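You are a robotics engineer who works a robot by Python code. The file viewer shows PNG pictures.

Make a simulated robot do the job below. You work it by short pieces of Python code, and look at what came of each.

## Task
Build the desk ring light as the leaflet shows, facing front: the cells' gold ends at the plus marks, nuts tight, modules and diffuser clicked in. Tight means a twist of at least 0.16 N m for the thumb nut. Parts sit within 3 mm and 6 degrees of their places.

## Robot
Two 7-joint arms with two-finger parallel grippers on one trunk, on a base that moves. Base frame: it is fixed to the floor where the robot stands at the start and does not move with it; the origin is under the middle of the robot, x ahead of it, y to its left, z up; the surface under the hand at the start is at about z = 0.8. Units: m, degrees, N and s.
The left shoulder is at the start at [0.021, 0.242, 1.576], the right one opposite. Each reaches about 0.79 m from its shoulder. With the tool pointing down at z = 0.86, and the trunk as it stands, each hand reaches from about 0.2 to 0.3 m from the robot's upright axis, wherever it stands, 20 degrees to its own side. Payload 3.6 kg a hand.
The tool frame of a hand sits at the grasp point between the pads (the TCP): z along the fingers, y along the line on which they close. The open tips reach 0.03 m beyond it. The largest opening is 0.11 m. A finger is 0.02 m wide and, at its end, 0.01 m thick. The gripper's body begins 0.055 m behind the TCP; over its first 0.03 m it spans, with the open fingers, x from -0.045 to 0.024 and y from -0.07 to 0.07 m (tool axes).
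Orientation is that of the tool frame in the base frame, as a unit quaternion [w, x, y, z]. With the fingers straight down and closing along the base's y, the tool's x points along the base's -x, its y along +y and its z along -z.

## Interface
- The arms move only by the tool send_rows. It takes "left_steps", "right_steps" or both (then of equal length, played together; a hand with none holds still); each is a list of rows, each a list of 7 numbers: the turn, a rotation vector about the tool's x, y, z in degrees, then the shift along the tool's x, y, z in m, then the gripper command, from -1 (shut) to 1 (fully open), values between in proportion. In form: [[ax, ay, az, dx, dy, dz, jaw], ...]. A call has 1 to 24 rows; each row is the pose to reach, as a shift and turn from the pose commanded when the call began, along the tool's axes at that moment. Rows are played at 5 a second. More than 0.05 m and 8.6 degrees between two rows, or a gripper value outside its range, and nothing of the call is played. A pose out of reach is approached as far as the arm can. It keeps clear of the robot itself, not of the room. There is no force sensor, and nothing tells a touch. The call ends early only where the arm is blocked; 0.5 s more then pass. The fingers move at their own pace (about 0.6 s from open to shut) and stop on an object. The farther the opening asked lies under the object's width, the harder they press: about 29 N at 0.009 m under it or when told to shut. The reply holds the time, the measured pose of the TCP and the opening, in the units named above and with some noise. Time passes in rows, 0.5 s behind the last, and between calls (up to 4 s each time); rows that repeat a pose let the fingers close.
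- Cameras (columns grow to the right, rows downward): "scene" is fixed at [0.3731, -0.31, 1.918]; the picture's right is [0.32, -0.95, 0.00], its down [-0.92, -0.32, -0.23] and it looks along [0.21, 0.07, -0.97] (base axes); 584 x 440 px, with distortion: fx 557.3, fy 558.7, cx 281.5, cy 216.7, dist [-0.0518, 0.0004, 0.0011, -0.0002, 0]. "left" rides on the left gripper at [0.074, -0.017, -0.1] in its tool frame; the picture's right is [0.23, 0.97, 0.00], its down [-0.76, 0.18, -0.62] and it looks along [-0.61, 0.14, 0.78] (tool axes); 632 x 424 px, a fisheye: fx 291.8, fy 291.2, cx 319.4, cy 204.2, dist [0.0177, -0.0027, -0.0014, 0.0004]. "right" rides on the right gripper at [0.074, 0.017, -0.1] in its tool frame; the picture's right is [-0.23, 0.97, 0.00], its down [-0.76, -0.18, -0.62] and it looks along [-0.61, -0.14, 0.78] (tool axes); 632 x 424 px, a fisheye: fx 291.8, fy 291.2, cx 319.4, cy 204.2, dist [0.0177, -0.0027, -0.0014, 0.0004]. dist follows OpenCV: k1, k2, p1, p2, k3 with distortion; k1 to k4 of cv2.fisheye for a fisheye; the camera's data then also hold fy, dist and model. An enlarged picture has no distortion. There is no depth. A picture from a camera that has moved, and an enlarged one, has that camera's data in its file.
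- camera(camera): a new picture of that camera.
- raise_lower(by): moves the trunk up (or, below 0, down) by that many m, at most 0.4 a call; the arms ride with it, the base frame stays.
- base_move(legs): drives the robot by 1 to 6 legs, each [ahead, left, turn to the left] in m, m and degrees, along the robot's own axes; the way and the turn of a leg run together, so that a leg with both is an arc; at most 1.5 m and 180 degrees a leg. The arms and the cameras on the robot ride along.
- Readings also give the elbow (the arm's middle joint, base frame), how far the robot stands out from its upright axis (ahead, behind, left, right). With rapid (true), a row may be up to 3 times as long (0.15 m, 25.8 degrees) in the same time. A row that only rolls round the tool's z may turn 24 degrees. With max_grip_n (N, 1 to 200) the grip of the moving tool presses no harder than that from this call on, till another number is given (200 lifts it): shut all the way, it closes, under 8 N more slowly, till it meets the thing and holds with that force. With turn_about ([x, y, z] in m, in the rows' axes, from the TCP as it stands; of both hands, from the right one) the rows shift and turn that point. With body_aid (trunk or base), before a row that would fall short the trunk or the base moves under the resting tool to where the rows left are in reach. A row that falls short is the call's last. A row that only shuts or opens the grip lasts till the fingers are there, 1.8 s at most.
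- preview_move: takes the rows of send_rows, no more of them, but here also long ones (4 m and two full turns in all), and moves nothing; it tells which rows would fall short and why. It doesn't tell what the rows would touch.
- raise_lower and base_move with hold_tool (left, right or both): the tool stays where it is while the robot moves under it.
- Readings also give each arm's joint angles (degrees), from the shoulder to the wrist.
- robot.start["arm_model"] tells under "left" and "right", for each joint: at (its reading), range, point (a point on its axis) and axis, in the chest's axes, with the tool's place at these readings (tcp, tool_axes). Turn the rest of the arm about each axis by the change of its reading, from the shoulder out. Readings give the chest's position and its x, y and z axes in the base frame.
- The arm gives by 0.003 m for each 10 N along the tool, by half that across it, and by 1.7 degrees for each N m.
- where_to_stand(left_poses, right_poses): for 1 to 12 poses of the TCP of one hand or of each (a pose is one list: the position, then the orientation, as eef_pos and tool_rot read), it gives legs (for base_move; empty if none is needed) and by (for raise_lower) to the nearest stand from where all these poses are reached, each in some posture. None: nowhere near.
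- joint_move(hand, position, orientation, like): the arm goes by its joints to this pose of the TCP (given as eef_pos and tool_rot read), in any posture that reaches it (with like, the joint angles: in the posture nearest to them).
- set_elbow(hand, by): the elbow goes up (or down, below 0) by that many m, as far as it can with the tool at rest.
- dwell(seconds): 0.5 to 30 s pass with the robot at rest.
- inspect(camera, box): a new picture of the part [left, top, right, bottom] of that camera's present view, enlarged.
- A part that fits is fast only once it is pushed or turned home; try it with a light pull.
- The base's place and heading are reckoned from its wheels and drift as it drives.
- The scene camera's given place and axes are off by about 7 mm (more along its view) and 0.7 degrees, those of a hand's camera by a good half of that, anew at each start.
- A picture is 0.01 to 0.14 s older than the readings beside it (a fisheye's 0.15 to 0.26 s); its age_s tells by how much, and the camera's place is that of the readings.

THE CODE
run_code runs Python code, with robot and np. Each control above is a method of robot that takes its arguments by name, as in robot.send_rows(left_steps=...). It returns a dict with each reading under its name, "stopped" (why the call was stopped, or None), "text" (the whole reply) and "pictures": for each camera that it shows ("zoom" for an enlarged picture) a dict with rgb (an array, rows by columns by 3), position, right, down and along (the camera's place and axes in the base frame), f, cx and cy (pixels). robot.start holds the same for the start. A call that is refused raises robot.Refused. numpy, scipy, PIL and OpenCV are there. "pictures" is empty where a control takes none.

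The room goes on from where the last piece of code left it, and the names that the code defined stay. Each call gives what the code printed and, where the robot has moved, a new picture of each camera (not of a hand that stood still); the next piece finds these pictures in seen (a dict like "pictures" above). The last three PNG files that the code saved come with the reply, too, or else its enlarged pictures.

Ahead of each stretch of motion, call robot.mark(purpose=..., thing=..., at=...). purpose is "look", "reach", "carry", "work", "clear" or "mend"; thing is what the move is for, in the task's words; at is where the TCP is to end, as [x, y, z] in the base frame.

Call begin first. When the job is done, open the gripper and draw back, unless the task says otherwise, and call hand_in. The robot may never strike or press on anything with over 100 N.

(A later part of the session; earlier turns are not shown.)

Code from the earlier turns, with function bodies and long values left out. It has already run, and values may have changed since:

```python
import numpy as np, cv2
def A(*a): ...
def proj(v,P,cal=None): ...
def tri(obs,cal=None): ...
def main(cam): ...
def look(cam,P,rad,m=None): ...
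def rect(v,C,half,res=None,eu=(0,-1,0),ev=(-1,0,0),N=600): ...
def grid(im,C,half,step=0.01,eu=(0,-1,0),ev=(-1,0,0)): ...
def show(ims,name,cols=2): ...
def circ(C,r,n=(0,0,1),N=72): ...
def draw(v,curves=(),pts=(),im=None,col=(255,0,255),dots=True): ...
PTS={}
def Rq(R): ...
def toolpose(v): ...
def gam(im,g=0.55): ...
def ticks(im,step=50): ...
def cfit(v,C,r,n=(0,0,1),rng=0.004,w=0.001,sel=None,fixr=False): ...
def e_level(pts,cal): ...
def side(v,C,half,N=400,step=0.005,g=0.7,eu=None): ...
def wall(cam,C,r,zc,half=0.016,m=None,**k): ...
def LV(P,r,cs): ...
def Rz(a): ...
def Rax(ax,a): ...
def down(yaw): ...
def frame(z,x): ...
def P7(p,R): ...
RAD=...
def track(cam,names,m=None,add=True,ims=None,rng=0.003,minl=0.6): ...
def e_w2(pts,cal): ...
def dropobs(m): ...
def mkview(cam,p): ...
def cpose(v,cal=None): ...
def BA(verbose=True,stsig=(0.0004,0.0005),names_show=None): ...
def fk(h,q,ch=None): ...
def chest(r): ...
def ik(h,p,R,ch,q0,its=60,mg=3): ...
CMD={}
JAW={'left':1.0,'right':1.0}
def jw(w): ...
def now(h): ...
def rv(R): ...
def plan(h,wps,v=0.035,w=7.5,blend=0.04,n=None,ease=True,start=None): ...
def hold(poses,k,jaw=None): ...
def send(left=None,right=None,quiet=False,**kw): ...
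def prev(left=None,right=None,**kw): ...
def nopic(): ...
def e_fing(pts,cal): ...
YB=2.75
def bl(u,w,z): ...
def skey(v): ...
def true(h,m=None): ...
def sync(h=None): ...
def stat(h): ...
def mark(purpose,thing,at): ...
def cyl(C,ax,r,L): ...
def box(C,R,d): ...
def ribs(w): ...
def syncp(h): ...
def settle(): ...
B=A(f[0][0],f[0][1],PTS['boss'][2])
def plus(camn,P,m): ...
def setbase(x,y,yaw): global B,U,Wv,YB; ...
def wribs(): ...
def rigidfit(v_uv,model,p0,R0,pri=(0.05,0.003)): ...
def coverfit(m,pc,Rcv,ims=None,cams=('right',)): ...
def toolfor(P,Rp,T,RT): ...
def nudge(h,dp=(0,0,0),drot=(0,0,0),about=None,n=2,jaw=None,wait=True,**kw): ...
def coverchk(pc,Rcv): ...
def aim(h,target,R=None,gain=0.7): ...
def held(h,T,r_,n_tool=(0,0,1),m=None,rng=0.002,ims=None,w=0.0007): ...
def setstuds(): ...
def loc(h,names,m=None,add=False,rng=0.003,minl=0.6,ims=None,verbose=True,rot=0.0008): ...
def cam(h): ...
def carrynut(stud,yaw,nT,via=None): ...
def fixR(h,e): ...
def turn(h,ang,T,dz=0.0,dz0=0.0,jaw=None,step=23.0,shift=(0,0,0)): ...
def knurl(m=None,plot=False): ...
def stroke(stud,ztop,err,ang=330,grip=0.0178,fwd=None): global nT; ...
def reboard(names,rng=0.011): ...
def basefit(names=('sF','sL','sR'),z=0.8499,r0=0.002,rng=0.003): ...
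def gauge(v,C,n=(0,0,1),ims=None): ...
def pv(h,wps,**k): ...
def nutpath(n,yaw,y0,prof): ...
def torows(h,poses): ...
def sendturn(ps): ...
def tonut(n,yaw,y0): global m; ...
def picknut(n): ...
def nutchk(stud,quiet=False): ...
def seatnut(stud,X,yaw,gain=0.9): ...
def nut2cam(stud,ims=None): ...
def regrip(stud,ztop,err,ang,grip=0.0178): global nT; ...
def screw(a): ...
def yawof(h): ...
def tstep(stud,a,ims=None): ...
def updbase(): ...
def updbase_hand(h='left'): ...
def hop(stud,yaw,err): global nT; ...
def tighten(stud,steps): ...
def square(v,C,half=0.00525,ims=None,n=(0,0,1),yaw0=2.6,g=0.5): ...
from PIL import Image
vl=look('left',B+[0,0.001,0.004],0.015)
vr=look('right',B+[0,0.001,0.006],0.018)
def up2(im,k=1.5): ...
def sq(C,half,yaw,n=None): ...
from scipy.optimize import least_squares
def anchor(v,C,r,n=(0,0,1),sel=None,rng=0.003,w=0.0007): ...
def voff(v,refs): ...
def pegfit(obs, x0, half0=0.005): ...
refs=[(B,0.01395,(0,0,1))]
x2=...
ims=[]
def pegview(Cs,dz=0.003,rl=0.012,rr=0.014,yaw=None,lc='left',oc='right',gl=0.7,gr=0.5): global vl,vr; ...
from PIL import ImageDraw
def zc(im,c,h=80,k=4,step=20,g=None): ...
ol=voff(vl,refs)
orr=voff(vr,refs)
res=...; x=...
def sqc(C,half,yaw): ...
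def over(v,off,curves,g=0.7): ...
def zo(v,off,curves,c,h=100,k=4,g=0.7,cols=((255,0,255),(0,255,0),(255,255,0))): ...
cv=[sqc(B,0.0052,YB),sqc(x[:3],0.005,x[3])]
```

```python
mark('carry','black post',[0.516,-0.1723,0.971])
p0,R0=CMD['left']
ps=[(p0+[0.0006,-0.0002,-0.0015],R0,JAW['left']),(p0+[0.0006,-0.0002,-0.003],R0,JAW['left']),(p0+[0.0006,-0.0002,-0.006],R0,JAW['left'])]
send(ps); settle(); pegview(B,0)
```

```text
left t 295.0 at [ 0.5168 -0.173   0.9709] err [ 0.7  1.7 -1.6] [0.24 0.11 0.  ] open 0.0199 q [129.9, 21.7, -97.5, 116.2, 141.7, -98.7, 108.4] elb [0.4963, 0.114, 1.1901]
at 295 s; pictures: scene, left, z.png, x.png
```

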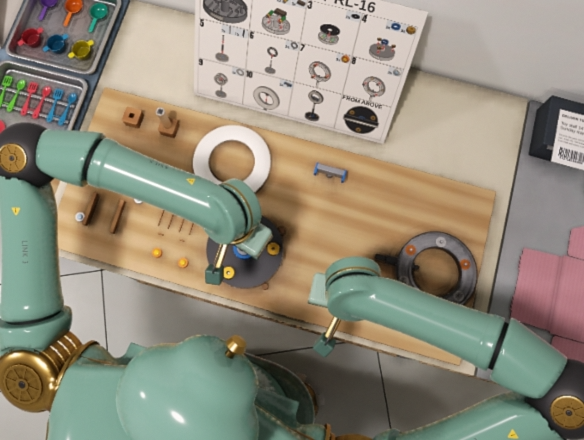

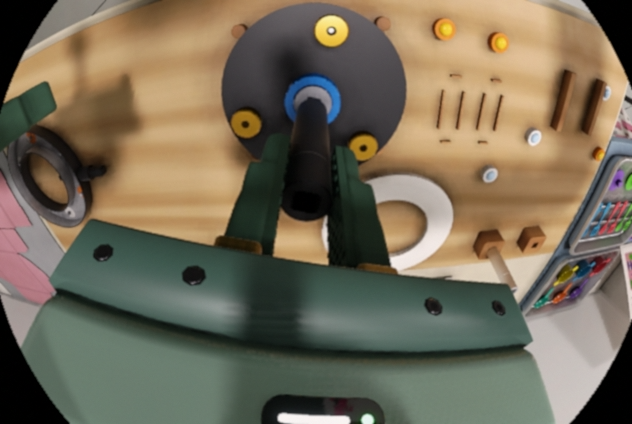

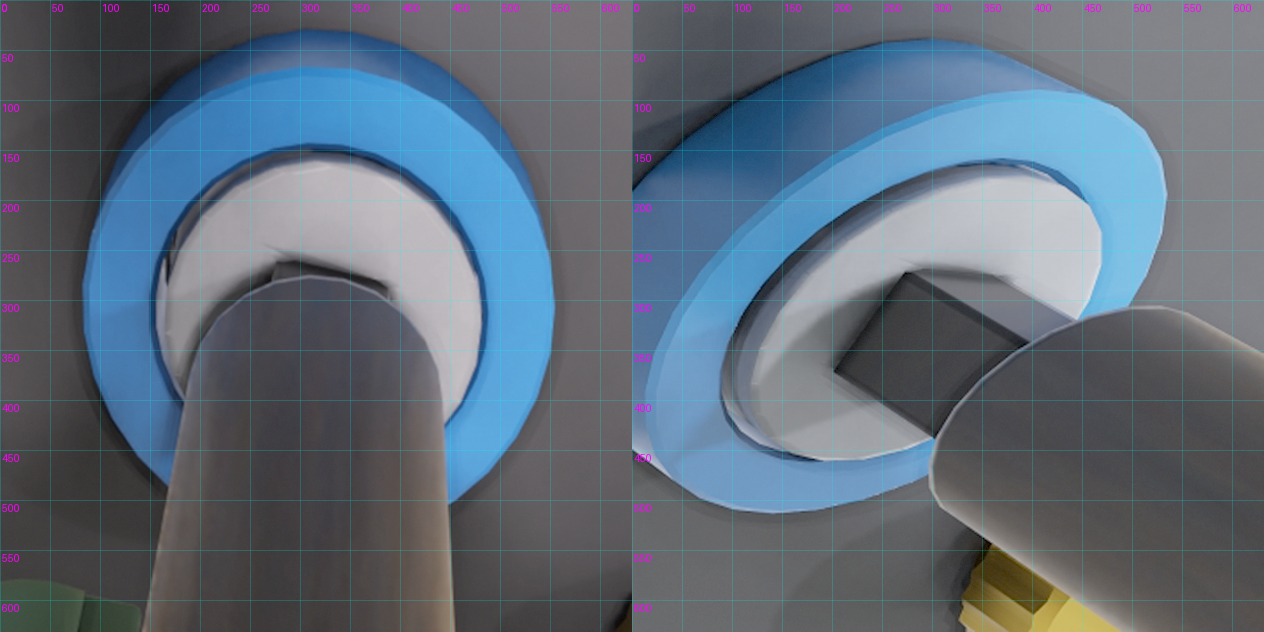

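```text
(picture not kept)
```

```python
mark('work','black post',[0.516,-0.1723,0.9538])
p0,R0=CMD['left']
ps=[(p0+[0,0,-d],R0,JAW['left']) for d in (0.004,0.009,0.014,0.018,0.0205)]
send(ps); settle(); pegview(B,0); print(CMD['left'][0])
```

```text
left t 296.7 at [ 0.5163 -0.173   0.9544] err [0.2 1.7 2.4] [0.09 0.09 0.04] open 0.0199 q [126.8, 21.8, -97.5, 117.2, 138.1, -98.3, 109.5] elb [0.5052, 0.117, 1.1762]
[ 0.5161 -0.1747  0.952 ]
at 297 s; pictures: scene, left, z.png, x.png
```

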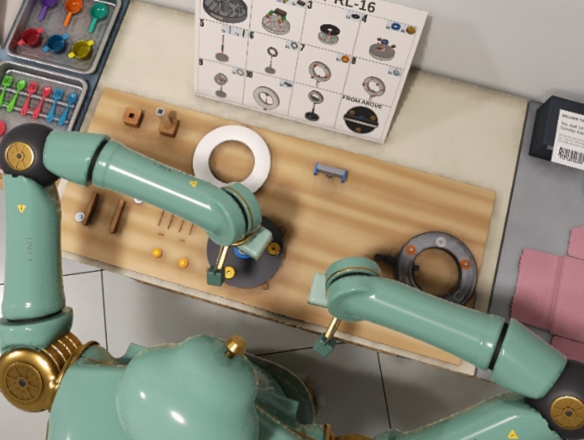

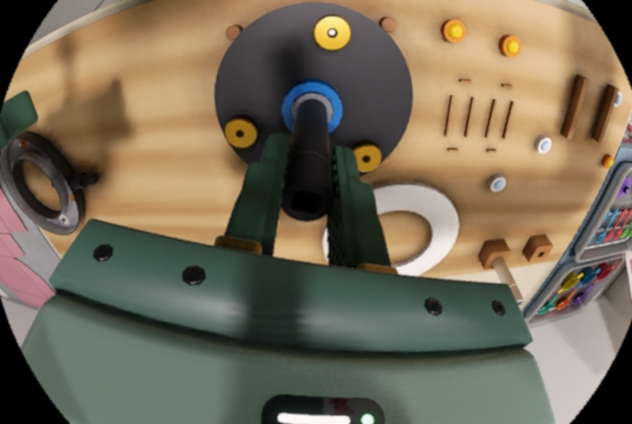

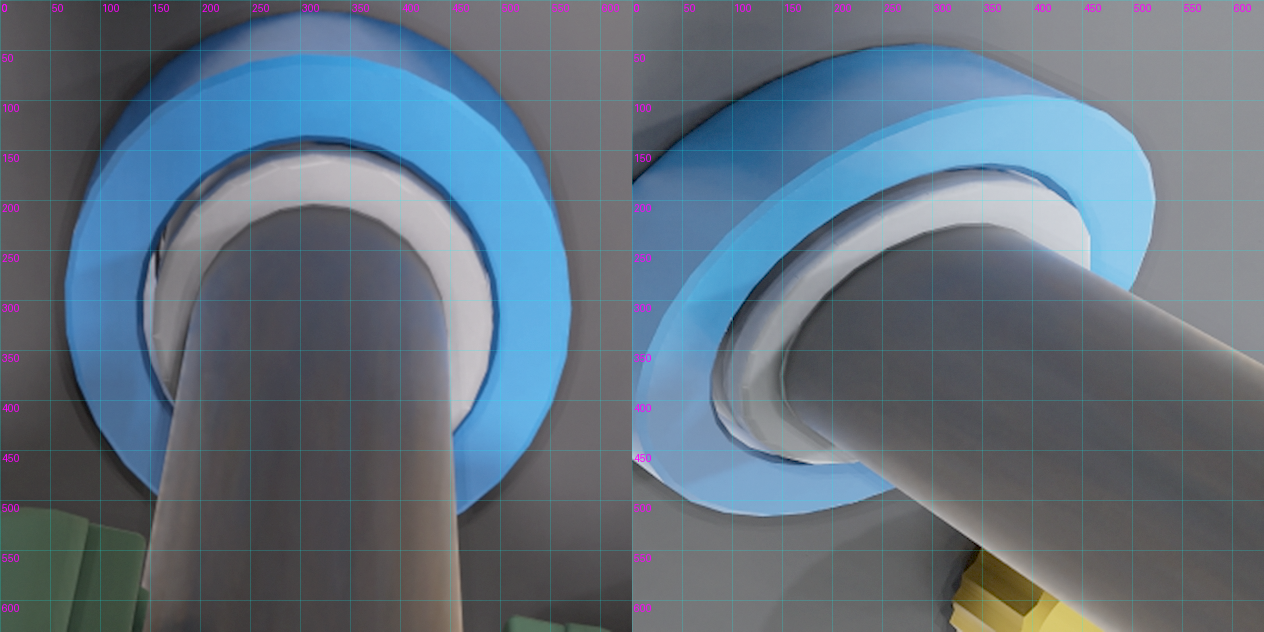

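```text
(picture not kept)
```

```python
def seat(v,off,C,r):
    o=cfit(v,A(C)+off,r,rng=0.0015,w=0.0005,fixr=True); return (o[0]-off-A(C))*1e3,o[2]
orr=voff(vr,[(PTS['col'],0.02095,(0,0,1))]); print('col off',orr*1e3,'boss',seat(vr,orr,B,0.01395),'post',seat(vr,orr,B,0.0104))
vr0=vr
mark('work','black post',[0.516,-0.1723,0.9555])
p0,R0=CMD['left']
ps=[(p0+[0,0,-d],R0,JAW['left']) for d in (0.002,0.003,0.003)]
send(ps)
ps=[(p0+[0,0,d],R0,JAW['left']) for d in (0.002,0.0055)]
send(ps); settle(); pegview(B,0)
o2=voff(vr,[(PTS['col'],0.02095,(0,0,1))]); print('col off',o2*1e3,'boss',seat(vr,o2,B,0.01395),'post',seat(vr,o2,B,0.0104))
```

```text
col off [-0.4552 -2.3493  0.    ] boss (array([0.3896, 0.3366, 0.    ]), np.float64(0.45)) post (array([0.769 , 0.5542, 0.    ]), np.float64(0.4666666666666667))
left t 297.9 at [ 0.5171 -0.1736  0.9532] err [1.  1.1 4.2] [ 0.09 -0.19  0.02] open 0.0199 q [126.8, 21.8, -97.6, 117.3, 138.0, -98.2, 109.7] elb [0.5028, 0.115, 1.1784]
left t 298.7 at [ 0.5161 -0.1746  0.9573] err [ 0.   0.1 -0.2] [ 0.07 -0.24  0.01] open 0.0199 q [127.5, 21.8, -97.4, 117.3, 138.7, -98.4, 109.7] elb [0.5036, 0.1087, 1.1803]
col off [-0.4119 -2.3646  0.    ] boss (array([0.4487, 0.4315, 0.    ]), np.float64(0.43333333333333335)) post (array([1.342 , 0.3181, 0.    ]), np.float64(0.4166666666666667))
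at 299 s; pictures: scene, left, z.png, x.png
```

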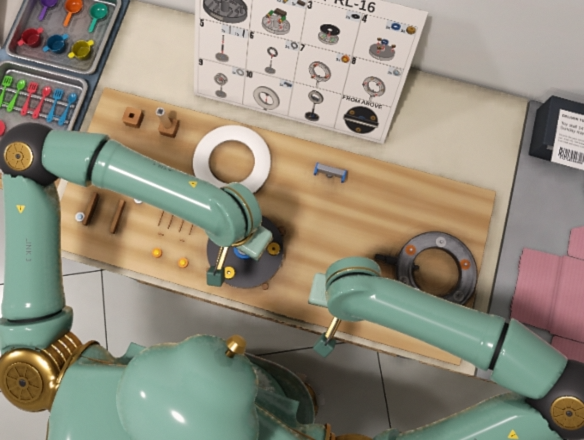

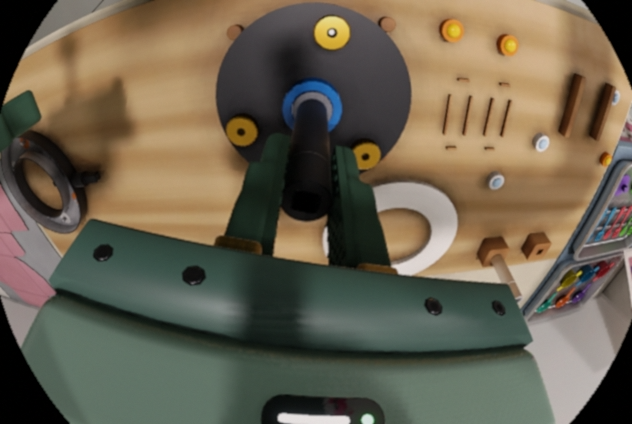

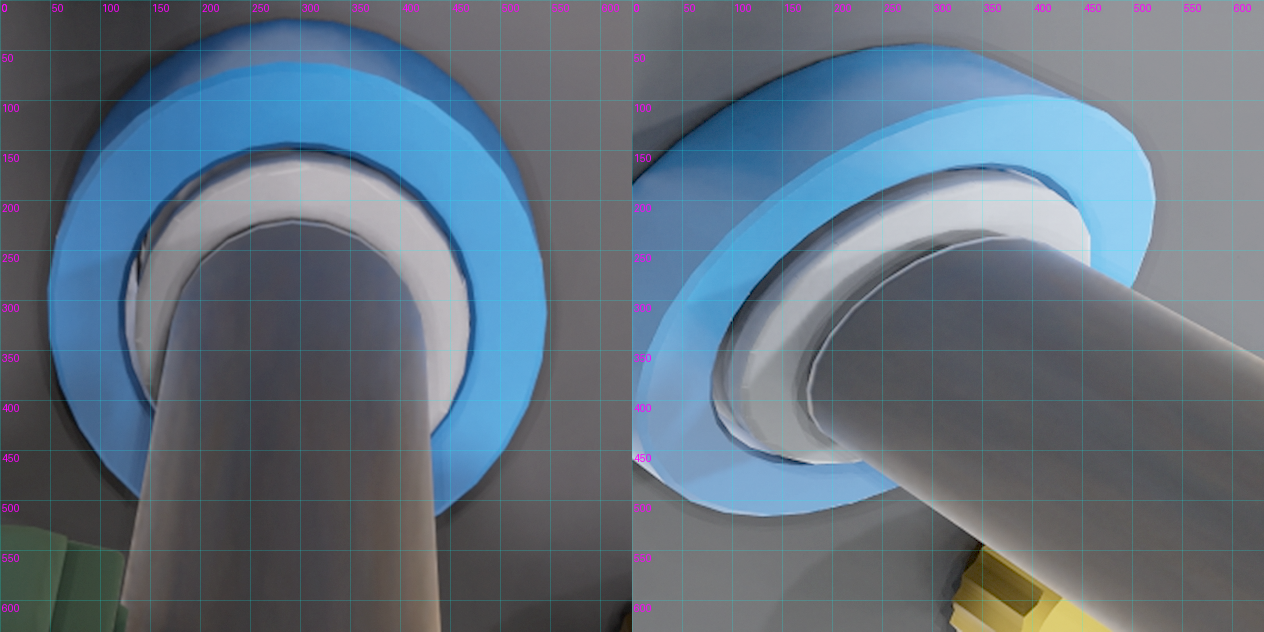

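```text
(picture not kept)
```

```python
ml=main('left'); mr=main('right'); ms_=main('scene')
for uvl,uvr in [((236,32),(472,77)),((387,23),(565,74))]:
    print(tri([(ml,uvl),(mr,uvr)]))
ims=[]
for nm,C in [('cov',PTS['cov']),('col',PTS['col'])]:
    for c,m in (('left',ml),('right',mr)):
        try:
            v=look(c,C,RAD[nm]*1.15,m); o=cfit(v,C,RAD[nm],rng=0.003,w=0.001); print(nm,c,o)
        except Exception as e: print(nm,c,e)
ims=[]
for P in [(0.455,-0.231,0.828),(0.452,-0.116,0.828)]:
    for c,m in (('left',ml),('right',mr)):
        v=look(c,A(P),0.02,m); ims.append(grid(rect(v,A(P),0.02,N=400),A(P),0.02,0.005))
show(ims,'z',4); nopic()
```

```text
(array([ 0.4618, -0.2329,  0.8202]), [0.04, 0.04])
(array([ 0.4553, -0.1172,  0.8181]), [0.72, 0.72])
cov left (array([ 0.5167, -0.1737,  0.8439]), np.float64(0.07459774610855675), np.float64(0.9), 0.1320663453184917)
cov right (array([ 0.5149, -0.1752,  0.8439]), np.float64(0.07477886803726527), np.float64(0.6166666666666667), 0.2499560317247567)
col left (array([ 0.5171, -0.1743,  0.8569]), np.float64(0.02093894017592543), np.float64(0.8), 0.03420178896686161)
col right (array([ 0.5162, -0.1745,  0.8569]), np.float64(0.02077009489287597), np.float64(0.85), 0.05296606051092231)
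at 299 s; pictures: z.png, x.png
```

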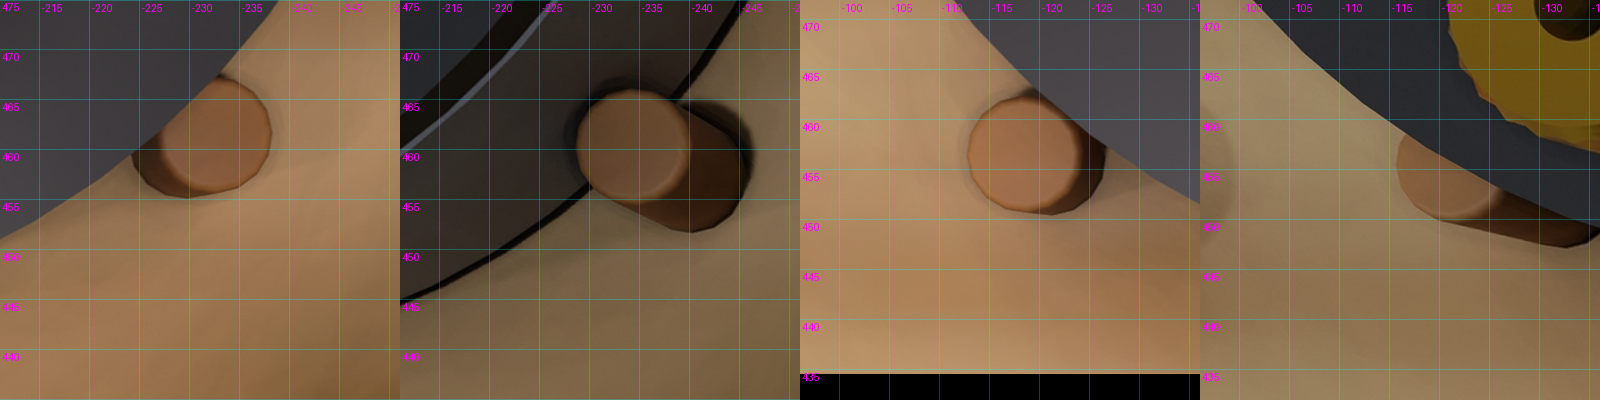

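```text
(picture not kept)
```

```python
p0,R0=CMD['left']; print(yawof('left'))
mark('work','base',list(p0))
y0=yawof('left')
ps=[(p0+[0,0.0006*k/4,0],down(y0+(3.6-y0)*f),JAW['left']) for k,f in enumerate((0.15,0.45,0.75,0.92,1.0))]
send(ps); settle()
ml=main('left')
ims=[]
Rb=Rz(2.6-YB); out={}
for n in ('nF','nL','nR'):
    C=B+Rb@(PTS[n]-B)+[0.0005,-0.001,0]
    v=look('left',C,0.016,ml); o=cfit(v,C,0.00338,rng=0.004,w=0.0006); out[n]=o[0]; print(n,o); ims.append(draw(v,[circ(o[0],o[1])]))
P0=A([PTS[n][:2] for n in out]); P1=A([out[n][:2] for n in out])
a=P0-P0.mean(0); b=P1-P1.mean(0); dy=np.degrees(np.arctan2((a[:,0]*b[:,1]-a[:,1]*b[:,0]).sum(),(a*b).sum())); print('yaw',YB+dy,P1.mean(0))
nopic()
```

```text
-13.411379702341875
left t 300.4 at [ 0.5187 -0.1735  0.9568] err [ 2.6  0.6 -0.7] [-0.3  -0.13 -0.13] open 0.0199 q [130.9, 21.6, -100.9, 117.3, 138.8, -93.7, 122.9] elb [0.4997, 0.1145, 1.1926]
nF (array([ 0.4627, -0.1727,  0.8571]), np.float64(0.0033501152093105713), np.float64(1.0), 0.0058390840217149905)
nL (array([ 0.5388, -0.1232,  0.8571]), np.float64(0.003593536361156633), np.float64(0.3416666666666667), 0.06305640879926201)
nR (array([ 0.5454, -0.2224,  0.8572]), np.float64(0.003353430026598164), np.float64(1.0), 0.00988756581879093)
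yaw 2.068074742784482 [ 0.5156 -0.1728]
at 301 s; pictures: scene, left, x.png
```

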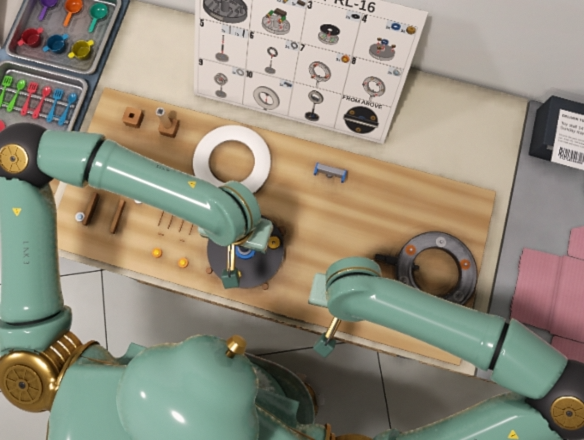

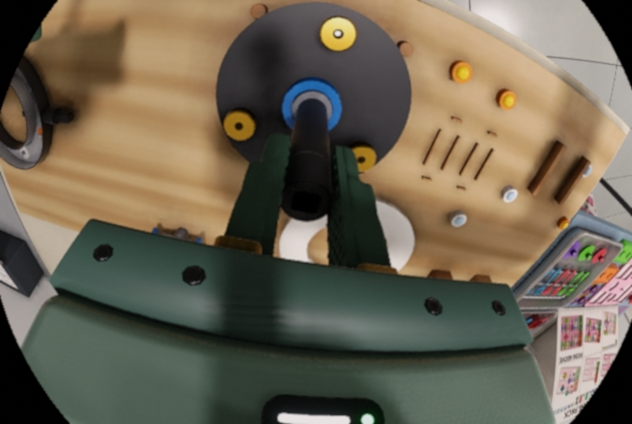

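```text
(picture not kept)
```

```python
def baseyaw(cams=('left','right'),guess=0.0,ms=None):
    res=[]
    for c in cams:
        m=main(c); out={}
        for n,ang in (('nF',180),('nL',60),('nR',-60)):
            C=A([B[0],B[1],0.8571])+Rz(guess+ang)@A([0.056,0,0])
            try:
                v=look(c,C,0.016,m); o=cfit(v,C,0.00338,rng=0.004,w=0.0006)
            except Exception as e: continue
            if o[2]>0.7: out[ang]=o[0]
        if len(out)<2: print(c,'too few'); continue
        P0=A([(Rz(a)@A([0.056,0,0]))[:2] for a in out]); P1=A([out[a][:2] for a in out])
        a=P0-P0.mean(0); b=P1-P1.mean(0); y=np.degrees(np.arctan2((a[:,0]*b[:,1]-a[:,1]*b[:,0]).sum(),(a*b).sum()))
        c0=P1.mean(0)-Rz(y)[:2,:2]@P0.mean(0); print(c,list(out),'yaw %.2f'%y,np.round(c0,4)); res.append((y,c0))
    return res
baseyaw()
pt,Rt=toolpose(ml)
top=pt+Rt@A([0.0002,-0.0002,-0.006]); v=look('left',top,0.014,ml); ims=[]
print(cfit(v,top,0.0104,rng=0.002,w=0.0006)); print(square(v,top,ims=ims,yaw0=3,g=0.4)); show(ims+[gam(v['rgb'],0.4)],'z'); nopic()
```

```text
left [180, 60, -60] yaw -1.02 [ 0.5184 -0.1737]
right [180, -60] yaw -0.99 [ 0.5163 -0.1746]
(array([ 0.5182, -0.1738,  0.9628]), np.float64(0.010527908995642437), np.float64(0.6166666666666667), 0.05252276087931644)
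square [ 0.5184 -0.1738  0.9628] yaw 3.28 half 5.12
(array([ 0.5184, -0.1738,  0.9628]), np.float64(3.2847038148434384))
at 301 s; pictures: z.png, x.png
```

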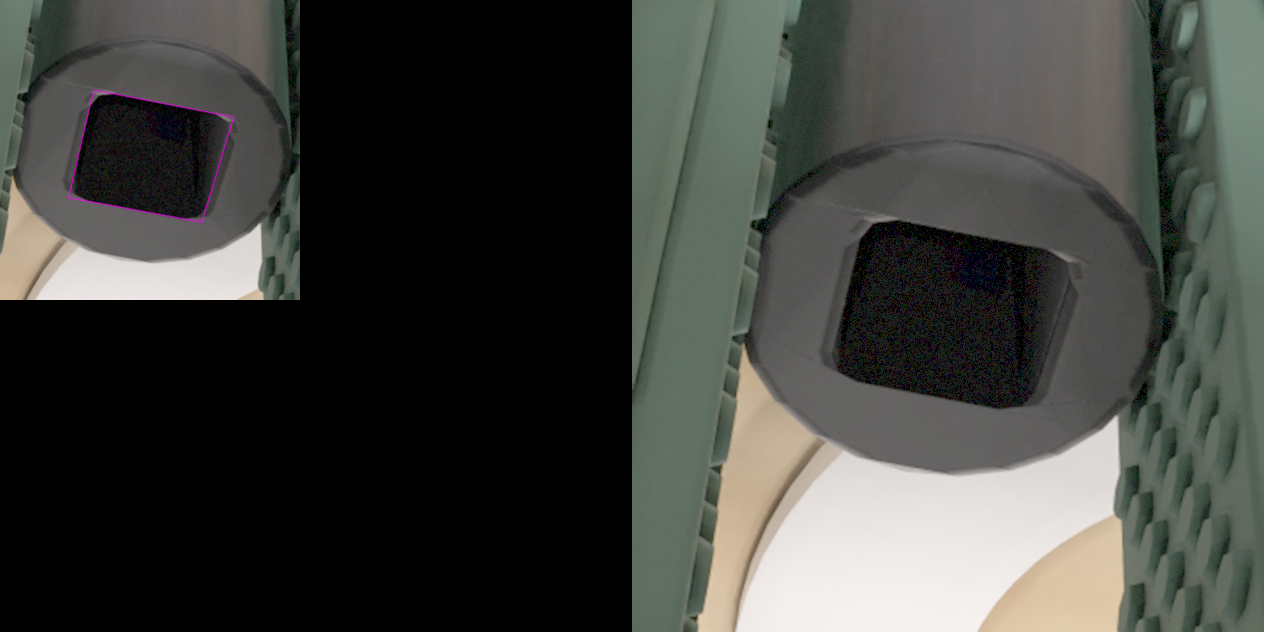

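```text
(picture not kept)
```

```python
p0,R0=CMD['left']; J=JAW['left']
mark('work','black post',[0.5175,-0.174,0.9535])
ps=[(p0+[0.0005,0,0.003],down(1.5),J),(p0+[0.001,0,0.004],down(-0.5),J),(p0+[0.001,0,0.0],down(-0.6),J),(p0+[0.001,0,-0.004],down(-0.6),J),(p0+[0.001,0,-0.008],down(-0.6),J),(p0+[0.001,0,-0.011],down(-0.6),J),(p0+[0.001,0,-0.014],down(-0.6),J)]
send(ps); settle(); pegview(B,0); print(CMD['left'][0])
o2=voff(vr,[(PTS['col'],0.02095,(0,0,1))]); print('col off',o2*1e3,'boss',seat(vr,o2,B,0.01395),'post',seat(vr,o2,B,0.0105))
ml=main('left'); pt,Rt=toolpose(ml); print(held('left',A([0.0002,-0.0002,-0.006]),0.0105))
```

```text
left t 302.8 at [ 0.5155 -0.1727  0.9543] err [-1.6  1.4 10.8] [-0.1  -0.45 -0.06] open 0.0202 q [129.7, 21.5, -100.7, 117.3, 137.7, -94.2, 119.6] elb [0.4984, 0.1126, 1.1885]
[ 0.5171 -0.1741  0.9435]
col off [ 1.0275 -1.8055  0.    ] boss (array([0.2507, 0.2913, 0.    ]), np.float64(0.45)) post (array([0.7187, 0.817 , 0.    ]), np.float64(0.4083333333333333))
held: in plane [ 0.2  -0.21 -6.  ] r 10.52 inl 0.63 by radius [ 0.31 -0.22 -6.13]
(array([ 0.0002, -0.0002, -0.006 ]), array([ 0.0003, -0.0002, -0.0061]))
at 303 s; pictures: scene, left, z.png, x.png
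```

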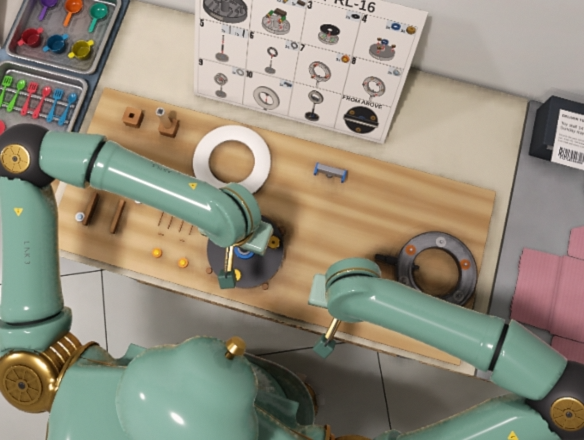

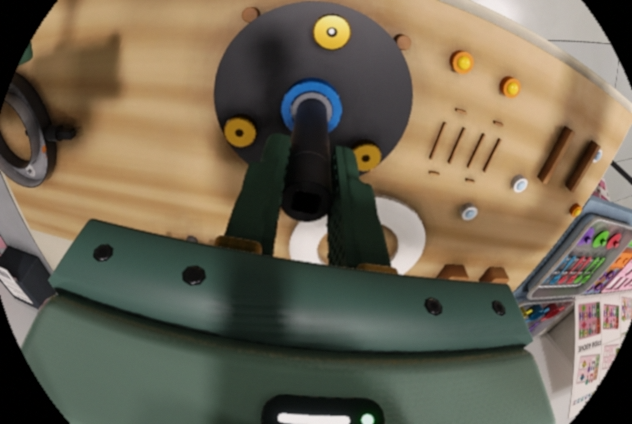

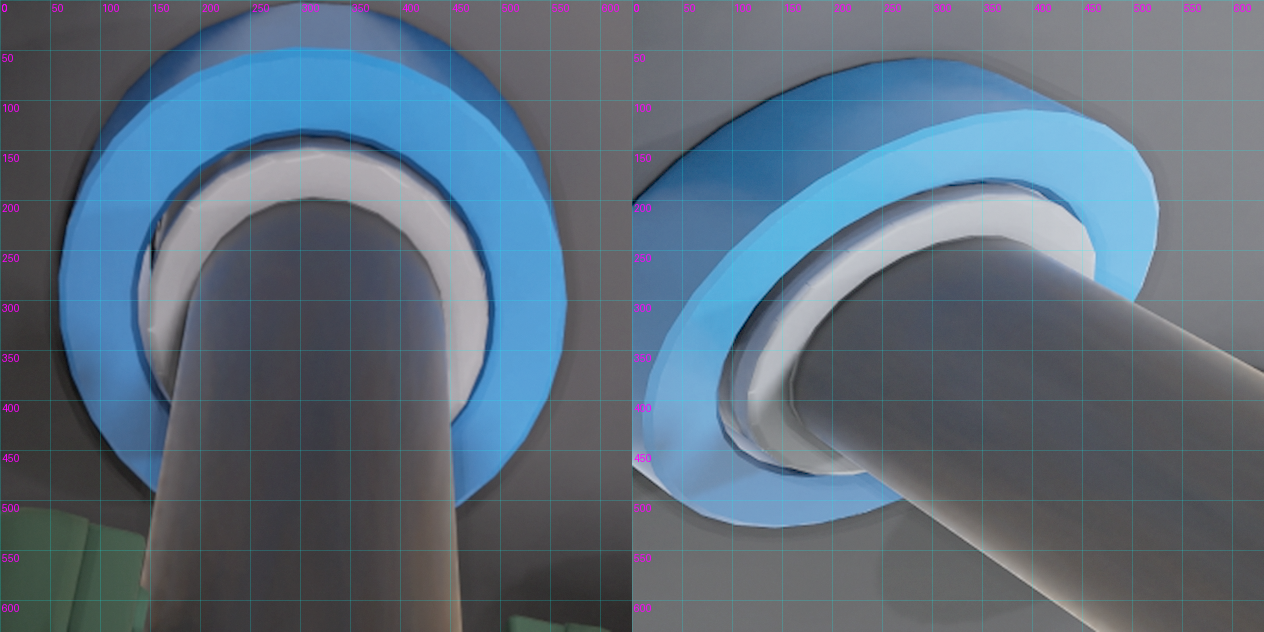

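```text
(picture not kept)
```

```python
p0,R0=CMD['left']; J=JAW['left']
mark('work','base',[0.5165,-0.1735,0.9545])
q=A([p0[0]-0.0003,p0[1],0.9545])
ps=[(p0+[0,0,0.006],R0,J),(q,R0,J),(q,down(1.2),J),(q,down(3.0),J)]
send(ps); settle(); baseyaw(guess=1)
```

```text
left t 304.3 at [ 0.5181 -0.1736  0.9537] err [ 1.3  0.5 -0.8] [ 0.01 -0.31 -0.35] open 0.0201 q [130.9, 21.2, -101.4, 117.4, 138.2, -93.4, 122.4] elb [0.4961, 0.1109, 1.1945]
left [180, 60, -60] yaw -0.70 [ 0.518  -0.1735]
right [180, -60] yaw -0.70 [ 0.5156 -0.1747]
at 305 s; pictures: scene, left, 2127_zoom.png, 2128_zoom.png, 2129_zoom.png
```

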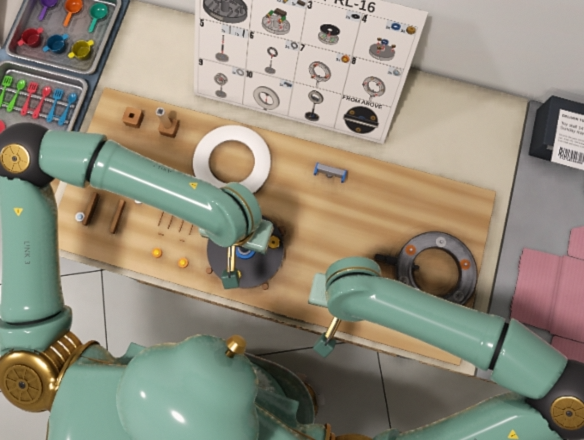

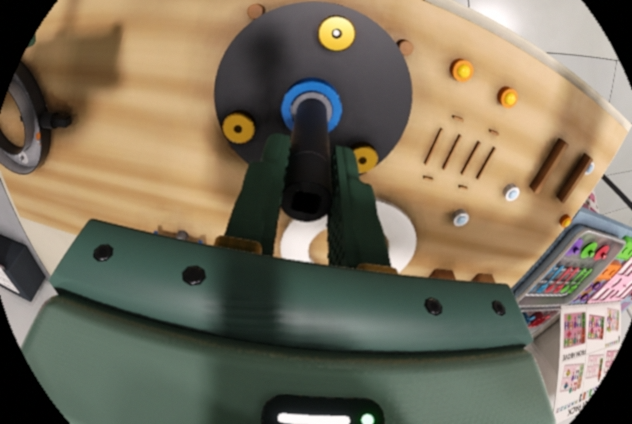

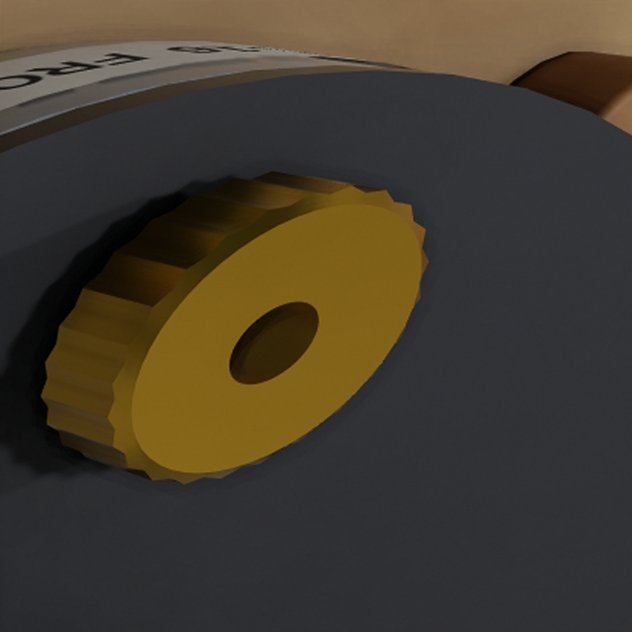

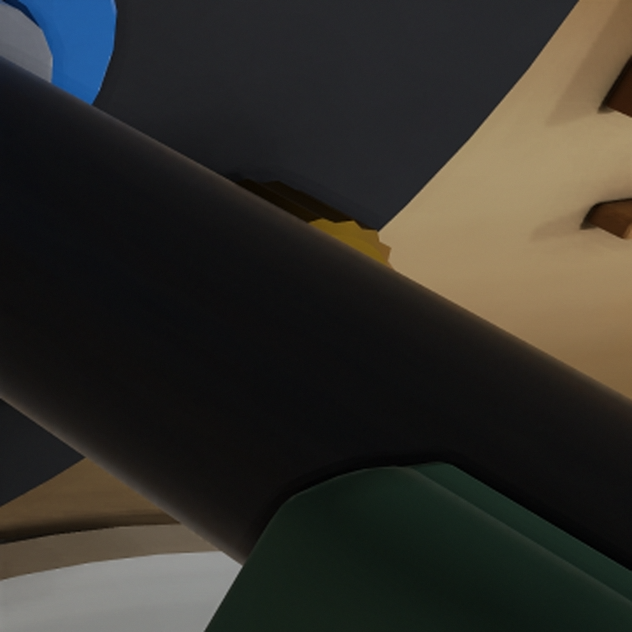

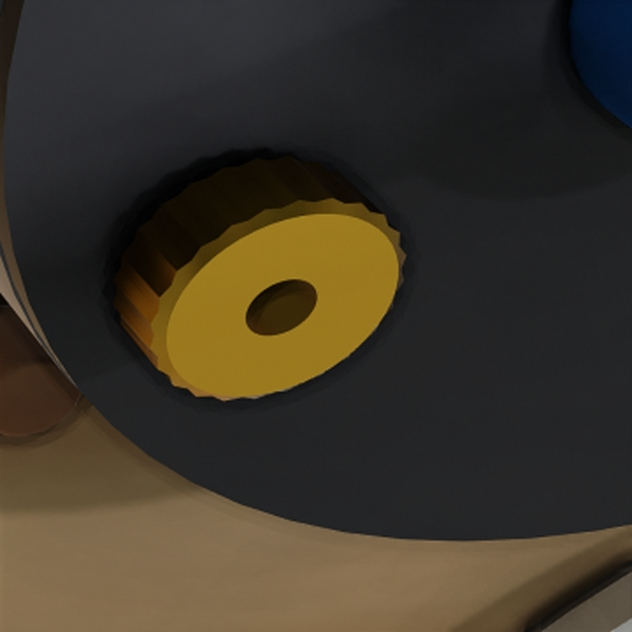

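```python
p0,R0=CMD['left']; J=JAW['left']
pegview(B,0); va=vr
mark('work','black post',list(p0+[0,0,0.003]))
send([(p0+[0,0,0.0015],R0,J),(p0+[0,0,0.0035],R0,J)]); settle(); pegview(B,0)
for v in (va,vr):
    o2=voff(v,[(PTS['col'],0.02095,(0,0,1))]); print('col off',o2*1e3,'boss',seat(v,o2,B,0.01395),'post',seat(v,o2,B,0.0105))
show([ticks(gam(va['rgb'],0.5)),ticks(gam(vr['rgb'],0.5))],'z'); nopic()
```

```text
left t 305.5 at [ 0.5174 -0.1741  0.9569] err [ 0.6  0.  -1.1] [ 0.04 -0.22 -0.36] open 0.0201 q [131.3, 21.2, -101.2, 117.2, 138.9, -93.6, 122.2] elb [0.4967, 0.1129, 1.1956]
col off [-0.9026 -3.1244  0.    ] boss (array([0.3041, 0.2985, 0.    ]), np.float64(0.5333333333333333)) post (array([0.7314, 0.7487, 0.    ]), np.float64(0.425))
col off [-1.1253 -3.3469  0.    ] boss (array([0.2846, 0.3115, 0.    ]), np.float64(0.525)) post (array([1.654 , 0.4958, 0.    ]), np.float64(0.4))
at 306 s; pictures: scene, left, z.png, x.png
```

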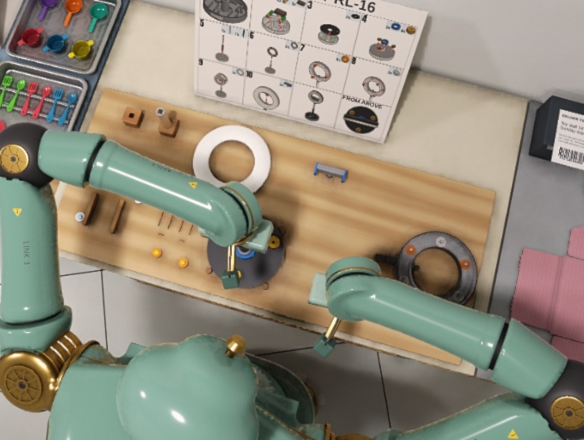

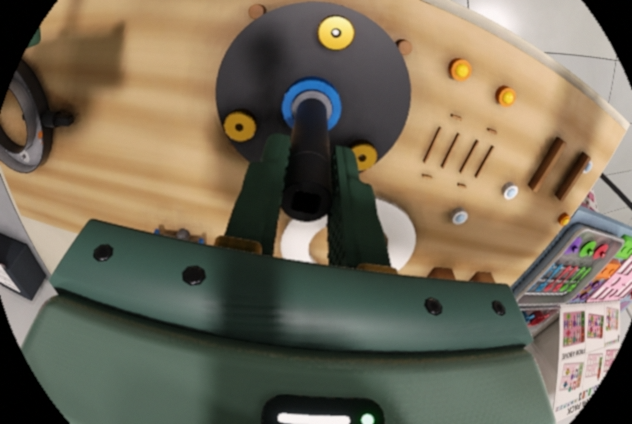

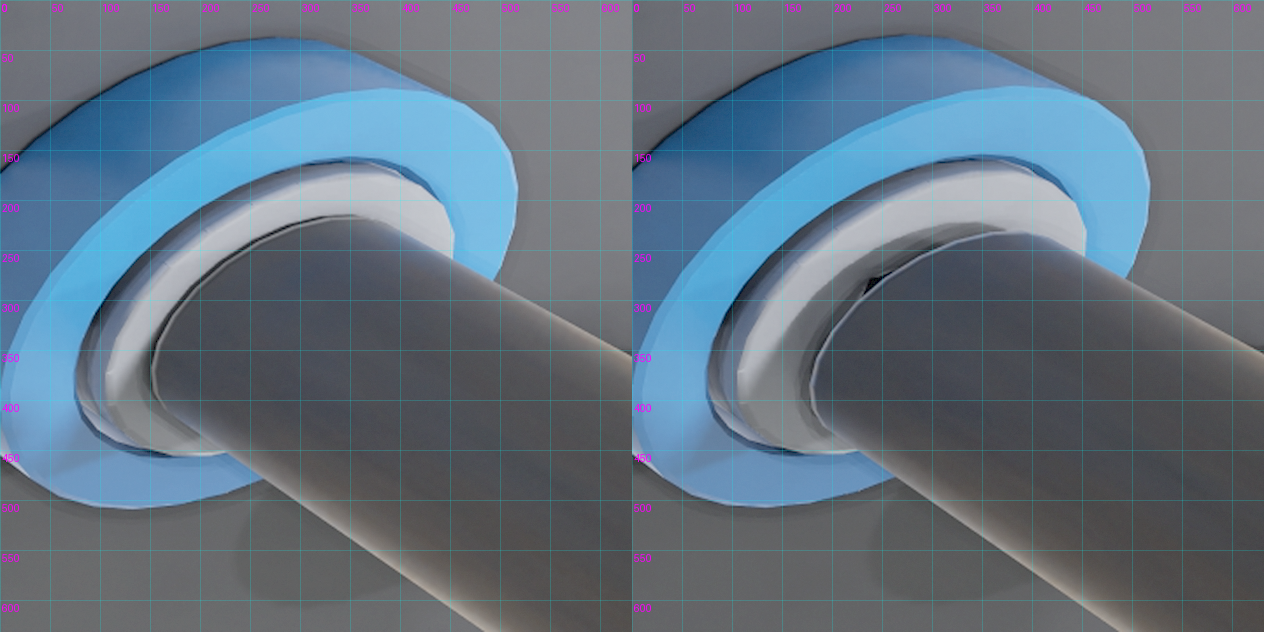

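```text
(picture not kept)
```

```python
p0,R0=CMD['left']; J=JAW['left']
mark('work','base',list(p0))
send([(p0,down(5.0),J),(p0,down(6.9),J)],quiet=True)
mark('mend','black post',list(p0+[0,0,0.02]))
send([(p0,down(4.0),J),(p0+[0,0,0.004],down(2.9),J),(p0+[0,0,0.012],down(2.9),J),(p0+[0,0,0.0205],down(2.9),J)]); settle()
rs=baseyaw(guess=2); YB=np.mean([r[0] for r in rs]); pegview(B+[0,-0.001,0])
```

```text
left t 307.8 at [ 0.5157 -0.1743  0.9781] err [-1.1 -0.2 -0.4] [ 0.08 -0.28  0.04] open 0.0201 q [134.0, 21.3, -100.4, 116.1, 142.8, -95.1, 121.8] elb [0.492, 0.1086, 1.209]
left [180, 60, -60] yaw 2.58 [ 0.5161 -0.1733]
right [180, -60] yaw 2.63 [ 0.5154 -0.1747]
at 308 s; pictures: scene, left, z.png, x.png
```

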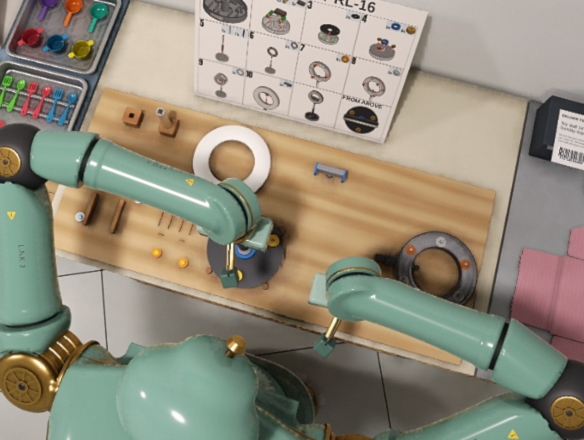

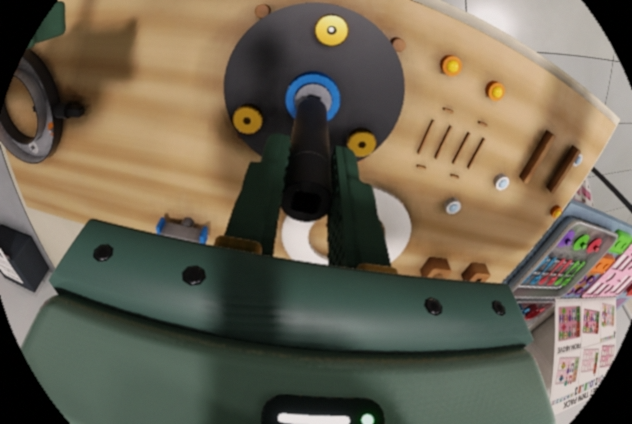

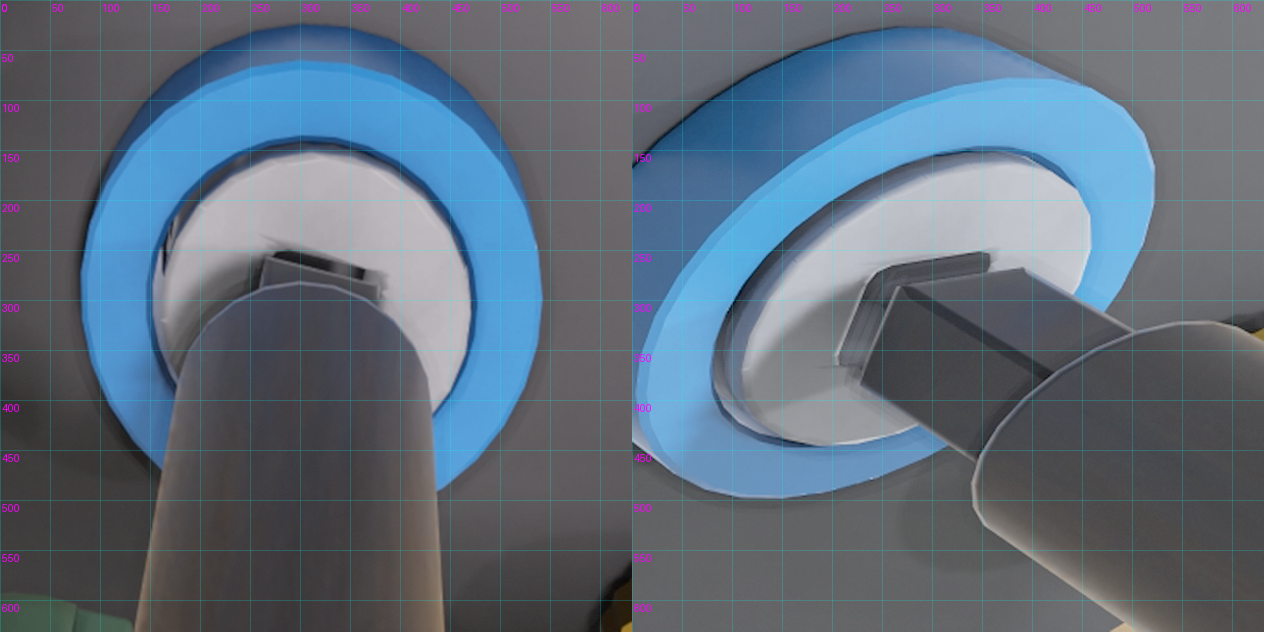

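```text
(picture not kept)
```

```python
setbase(0.5160,-0.1735,2.6); print(B,YB,PTS['nF'],PTS['col'])
refs=[(B,0.01395,(0,0,1))]
ol=voff(vl,refs); orr=voff(vr,refs); print(ol*1e3,orr*1e3)
x,res=pegfit([(vl,ol,(-1,-1),(266,257)),(vl,ol,(-1,1),(379,284)),(vr,orr,(-1,-1),(269,287)),(vr,orr,(-1,1),(392,268)),(vr,orr,(1,-1),(229,384))],list(B+[0,0,0.003])+[YB])
e=x[:3]-B; print(e*1e3,x[3],x[4]*1e3,res)
assert np.abs(e[:2]).max()<0.0015 and np.abs(res).max()<4
p0,R0=CMD['left']; J=JAW['left']; d=A([-e[0]*0.7,-e[1]*0.7,0])
mark('work','black post',[0.516,-0.1735,0.9543])
send([(p0+d+[0,0,-z],R0,J) for z in (0.002,0.004,0.007)])
```

```text
[ 0.516  -0.1735  0.8594] 2.6 [ 0.4616 -0.1588  0.8571] [ 0.5166 -0.1721  0.8569]
[0.1129 0.2427 0.    ] [-0.7069 -1.5858  0.    ]
[-0.4594 -0.5544  4.4794] 2.6944029402338696 4.931850825147607 [ 1.4 -0.1 -1.3 -0.   0.6 -0.4 -0.4 -1.1 -0.3  1.7]
left t 309.1 at [ 0.5174 -0.1734  0.9703] err [ 0.2  0.3 -1.2] [ 0.04 -0.32  0.15] open 0.0201 q [132.0, 21.6, -99.8, 116.6, 141.2, -95.7, 122.9] elb [0.4945, 0.1105, 1.2014]
at 309 s; pictures: scene, left
```

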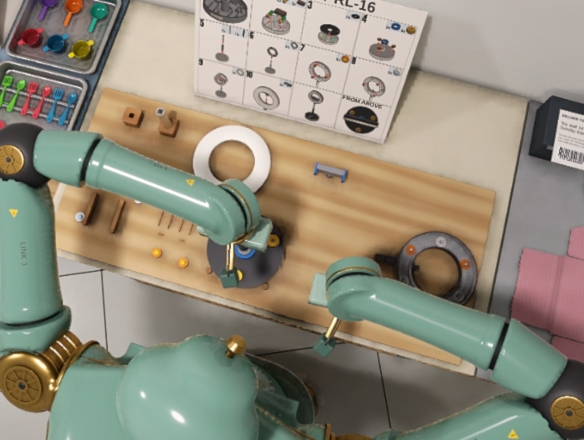

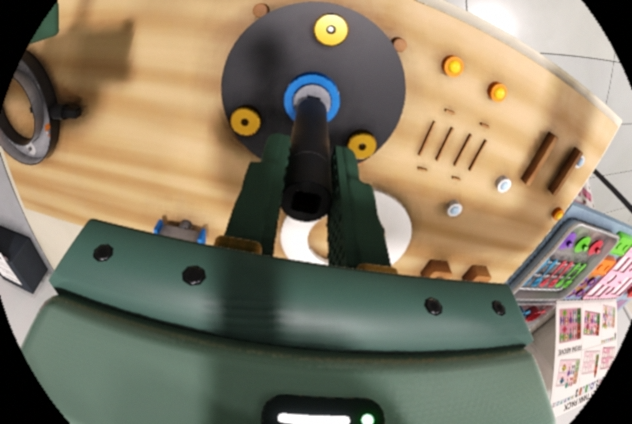

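```python
p0,R0=CMD['left']; J=JAW['left']
P=lambda z:(A([p0[0],p0[1],z]),R0,J)
send([P(z) for z in (0.965,0.958,0.952,0.947,0.944,0.944)])
settle(); pegview(B,0); va=vr
send([P(z) for z in (0.950,0.955,0.9575)]); settle(); pegview(B,0)
show([ticks(gam(va['rgb'],0.5)),ticks(gam(vr['rgb'],0.5))],'z'); nopic()
```

```text
left t 310.4 at [ 0.517  -0.1729  0.953 ] err [-0.1  0.8  9. ] [-0.1  -0.46  0.07] open 0.0201 q [129.9, 21.5, -100.9, 117.5, 137.5, -93.9, 123.2] elb [0.5009, 0.1122, 1.1897]
left t 311.8 at [ 0.5179 -0.1728  0.9561] err [ 0.8  0.9 -1.4] [ 0.09 -0.32  0.06] open 0.0201 q [130.7, 21.4, -100.8, 117.4, 138.6, -94.2, 123.1] elb [0.4969, 0.1127, 1.1937]
at 312 s; pictures: scene, left, z.png, x.png
```

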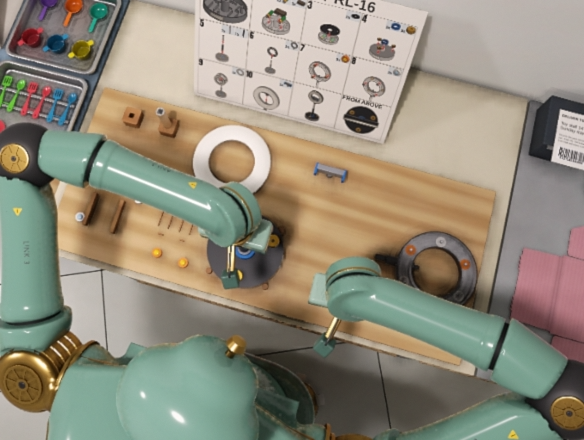

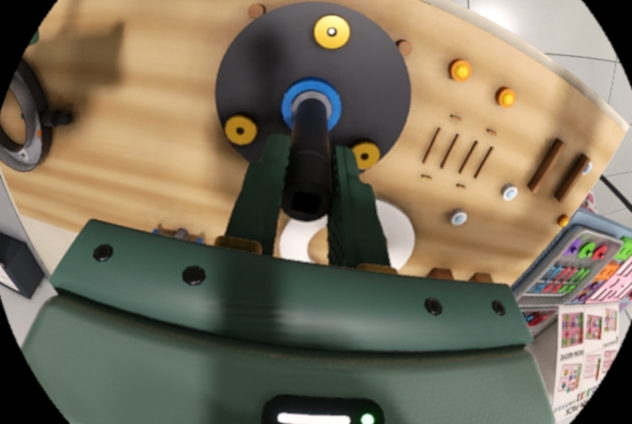

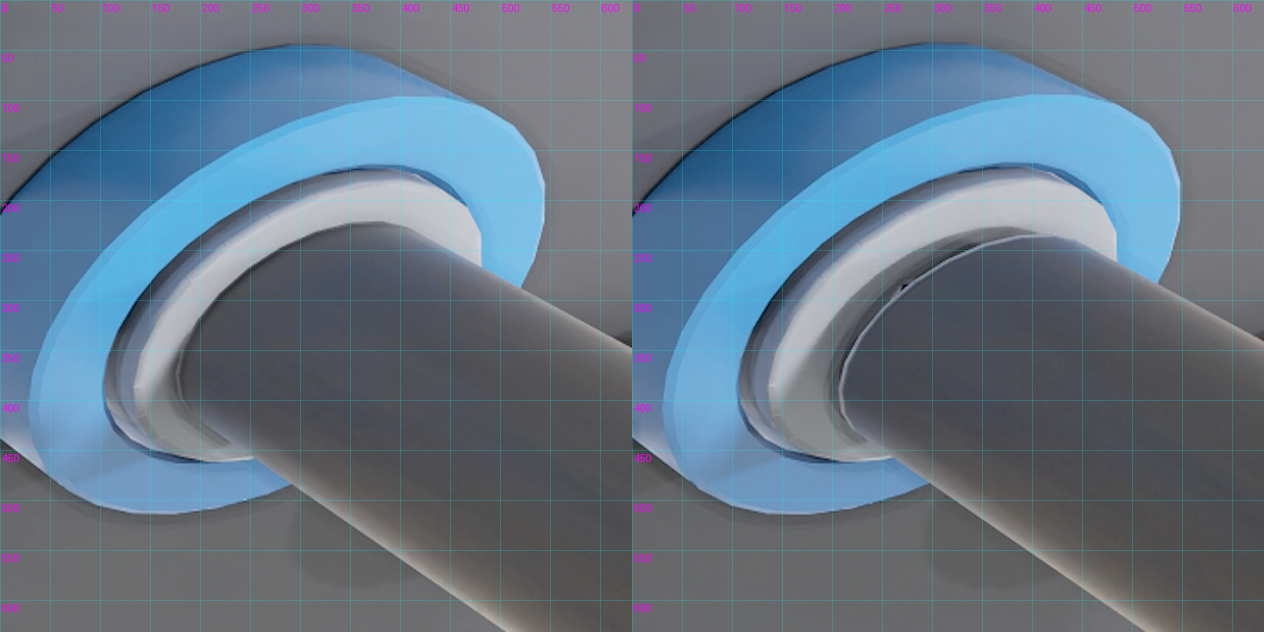

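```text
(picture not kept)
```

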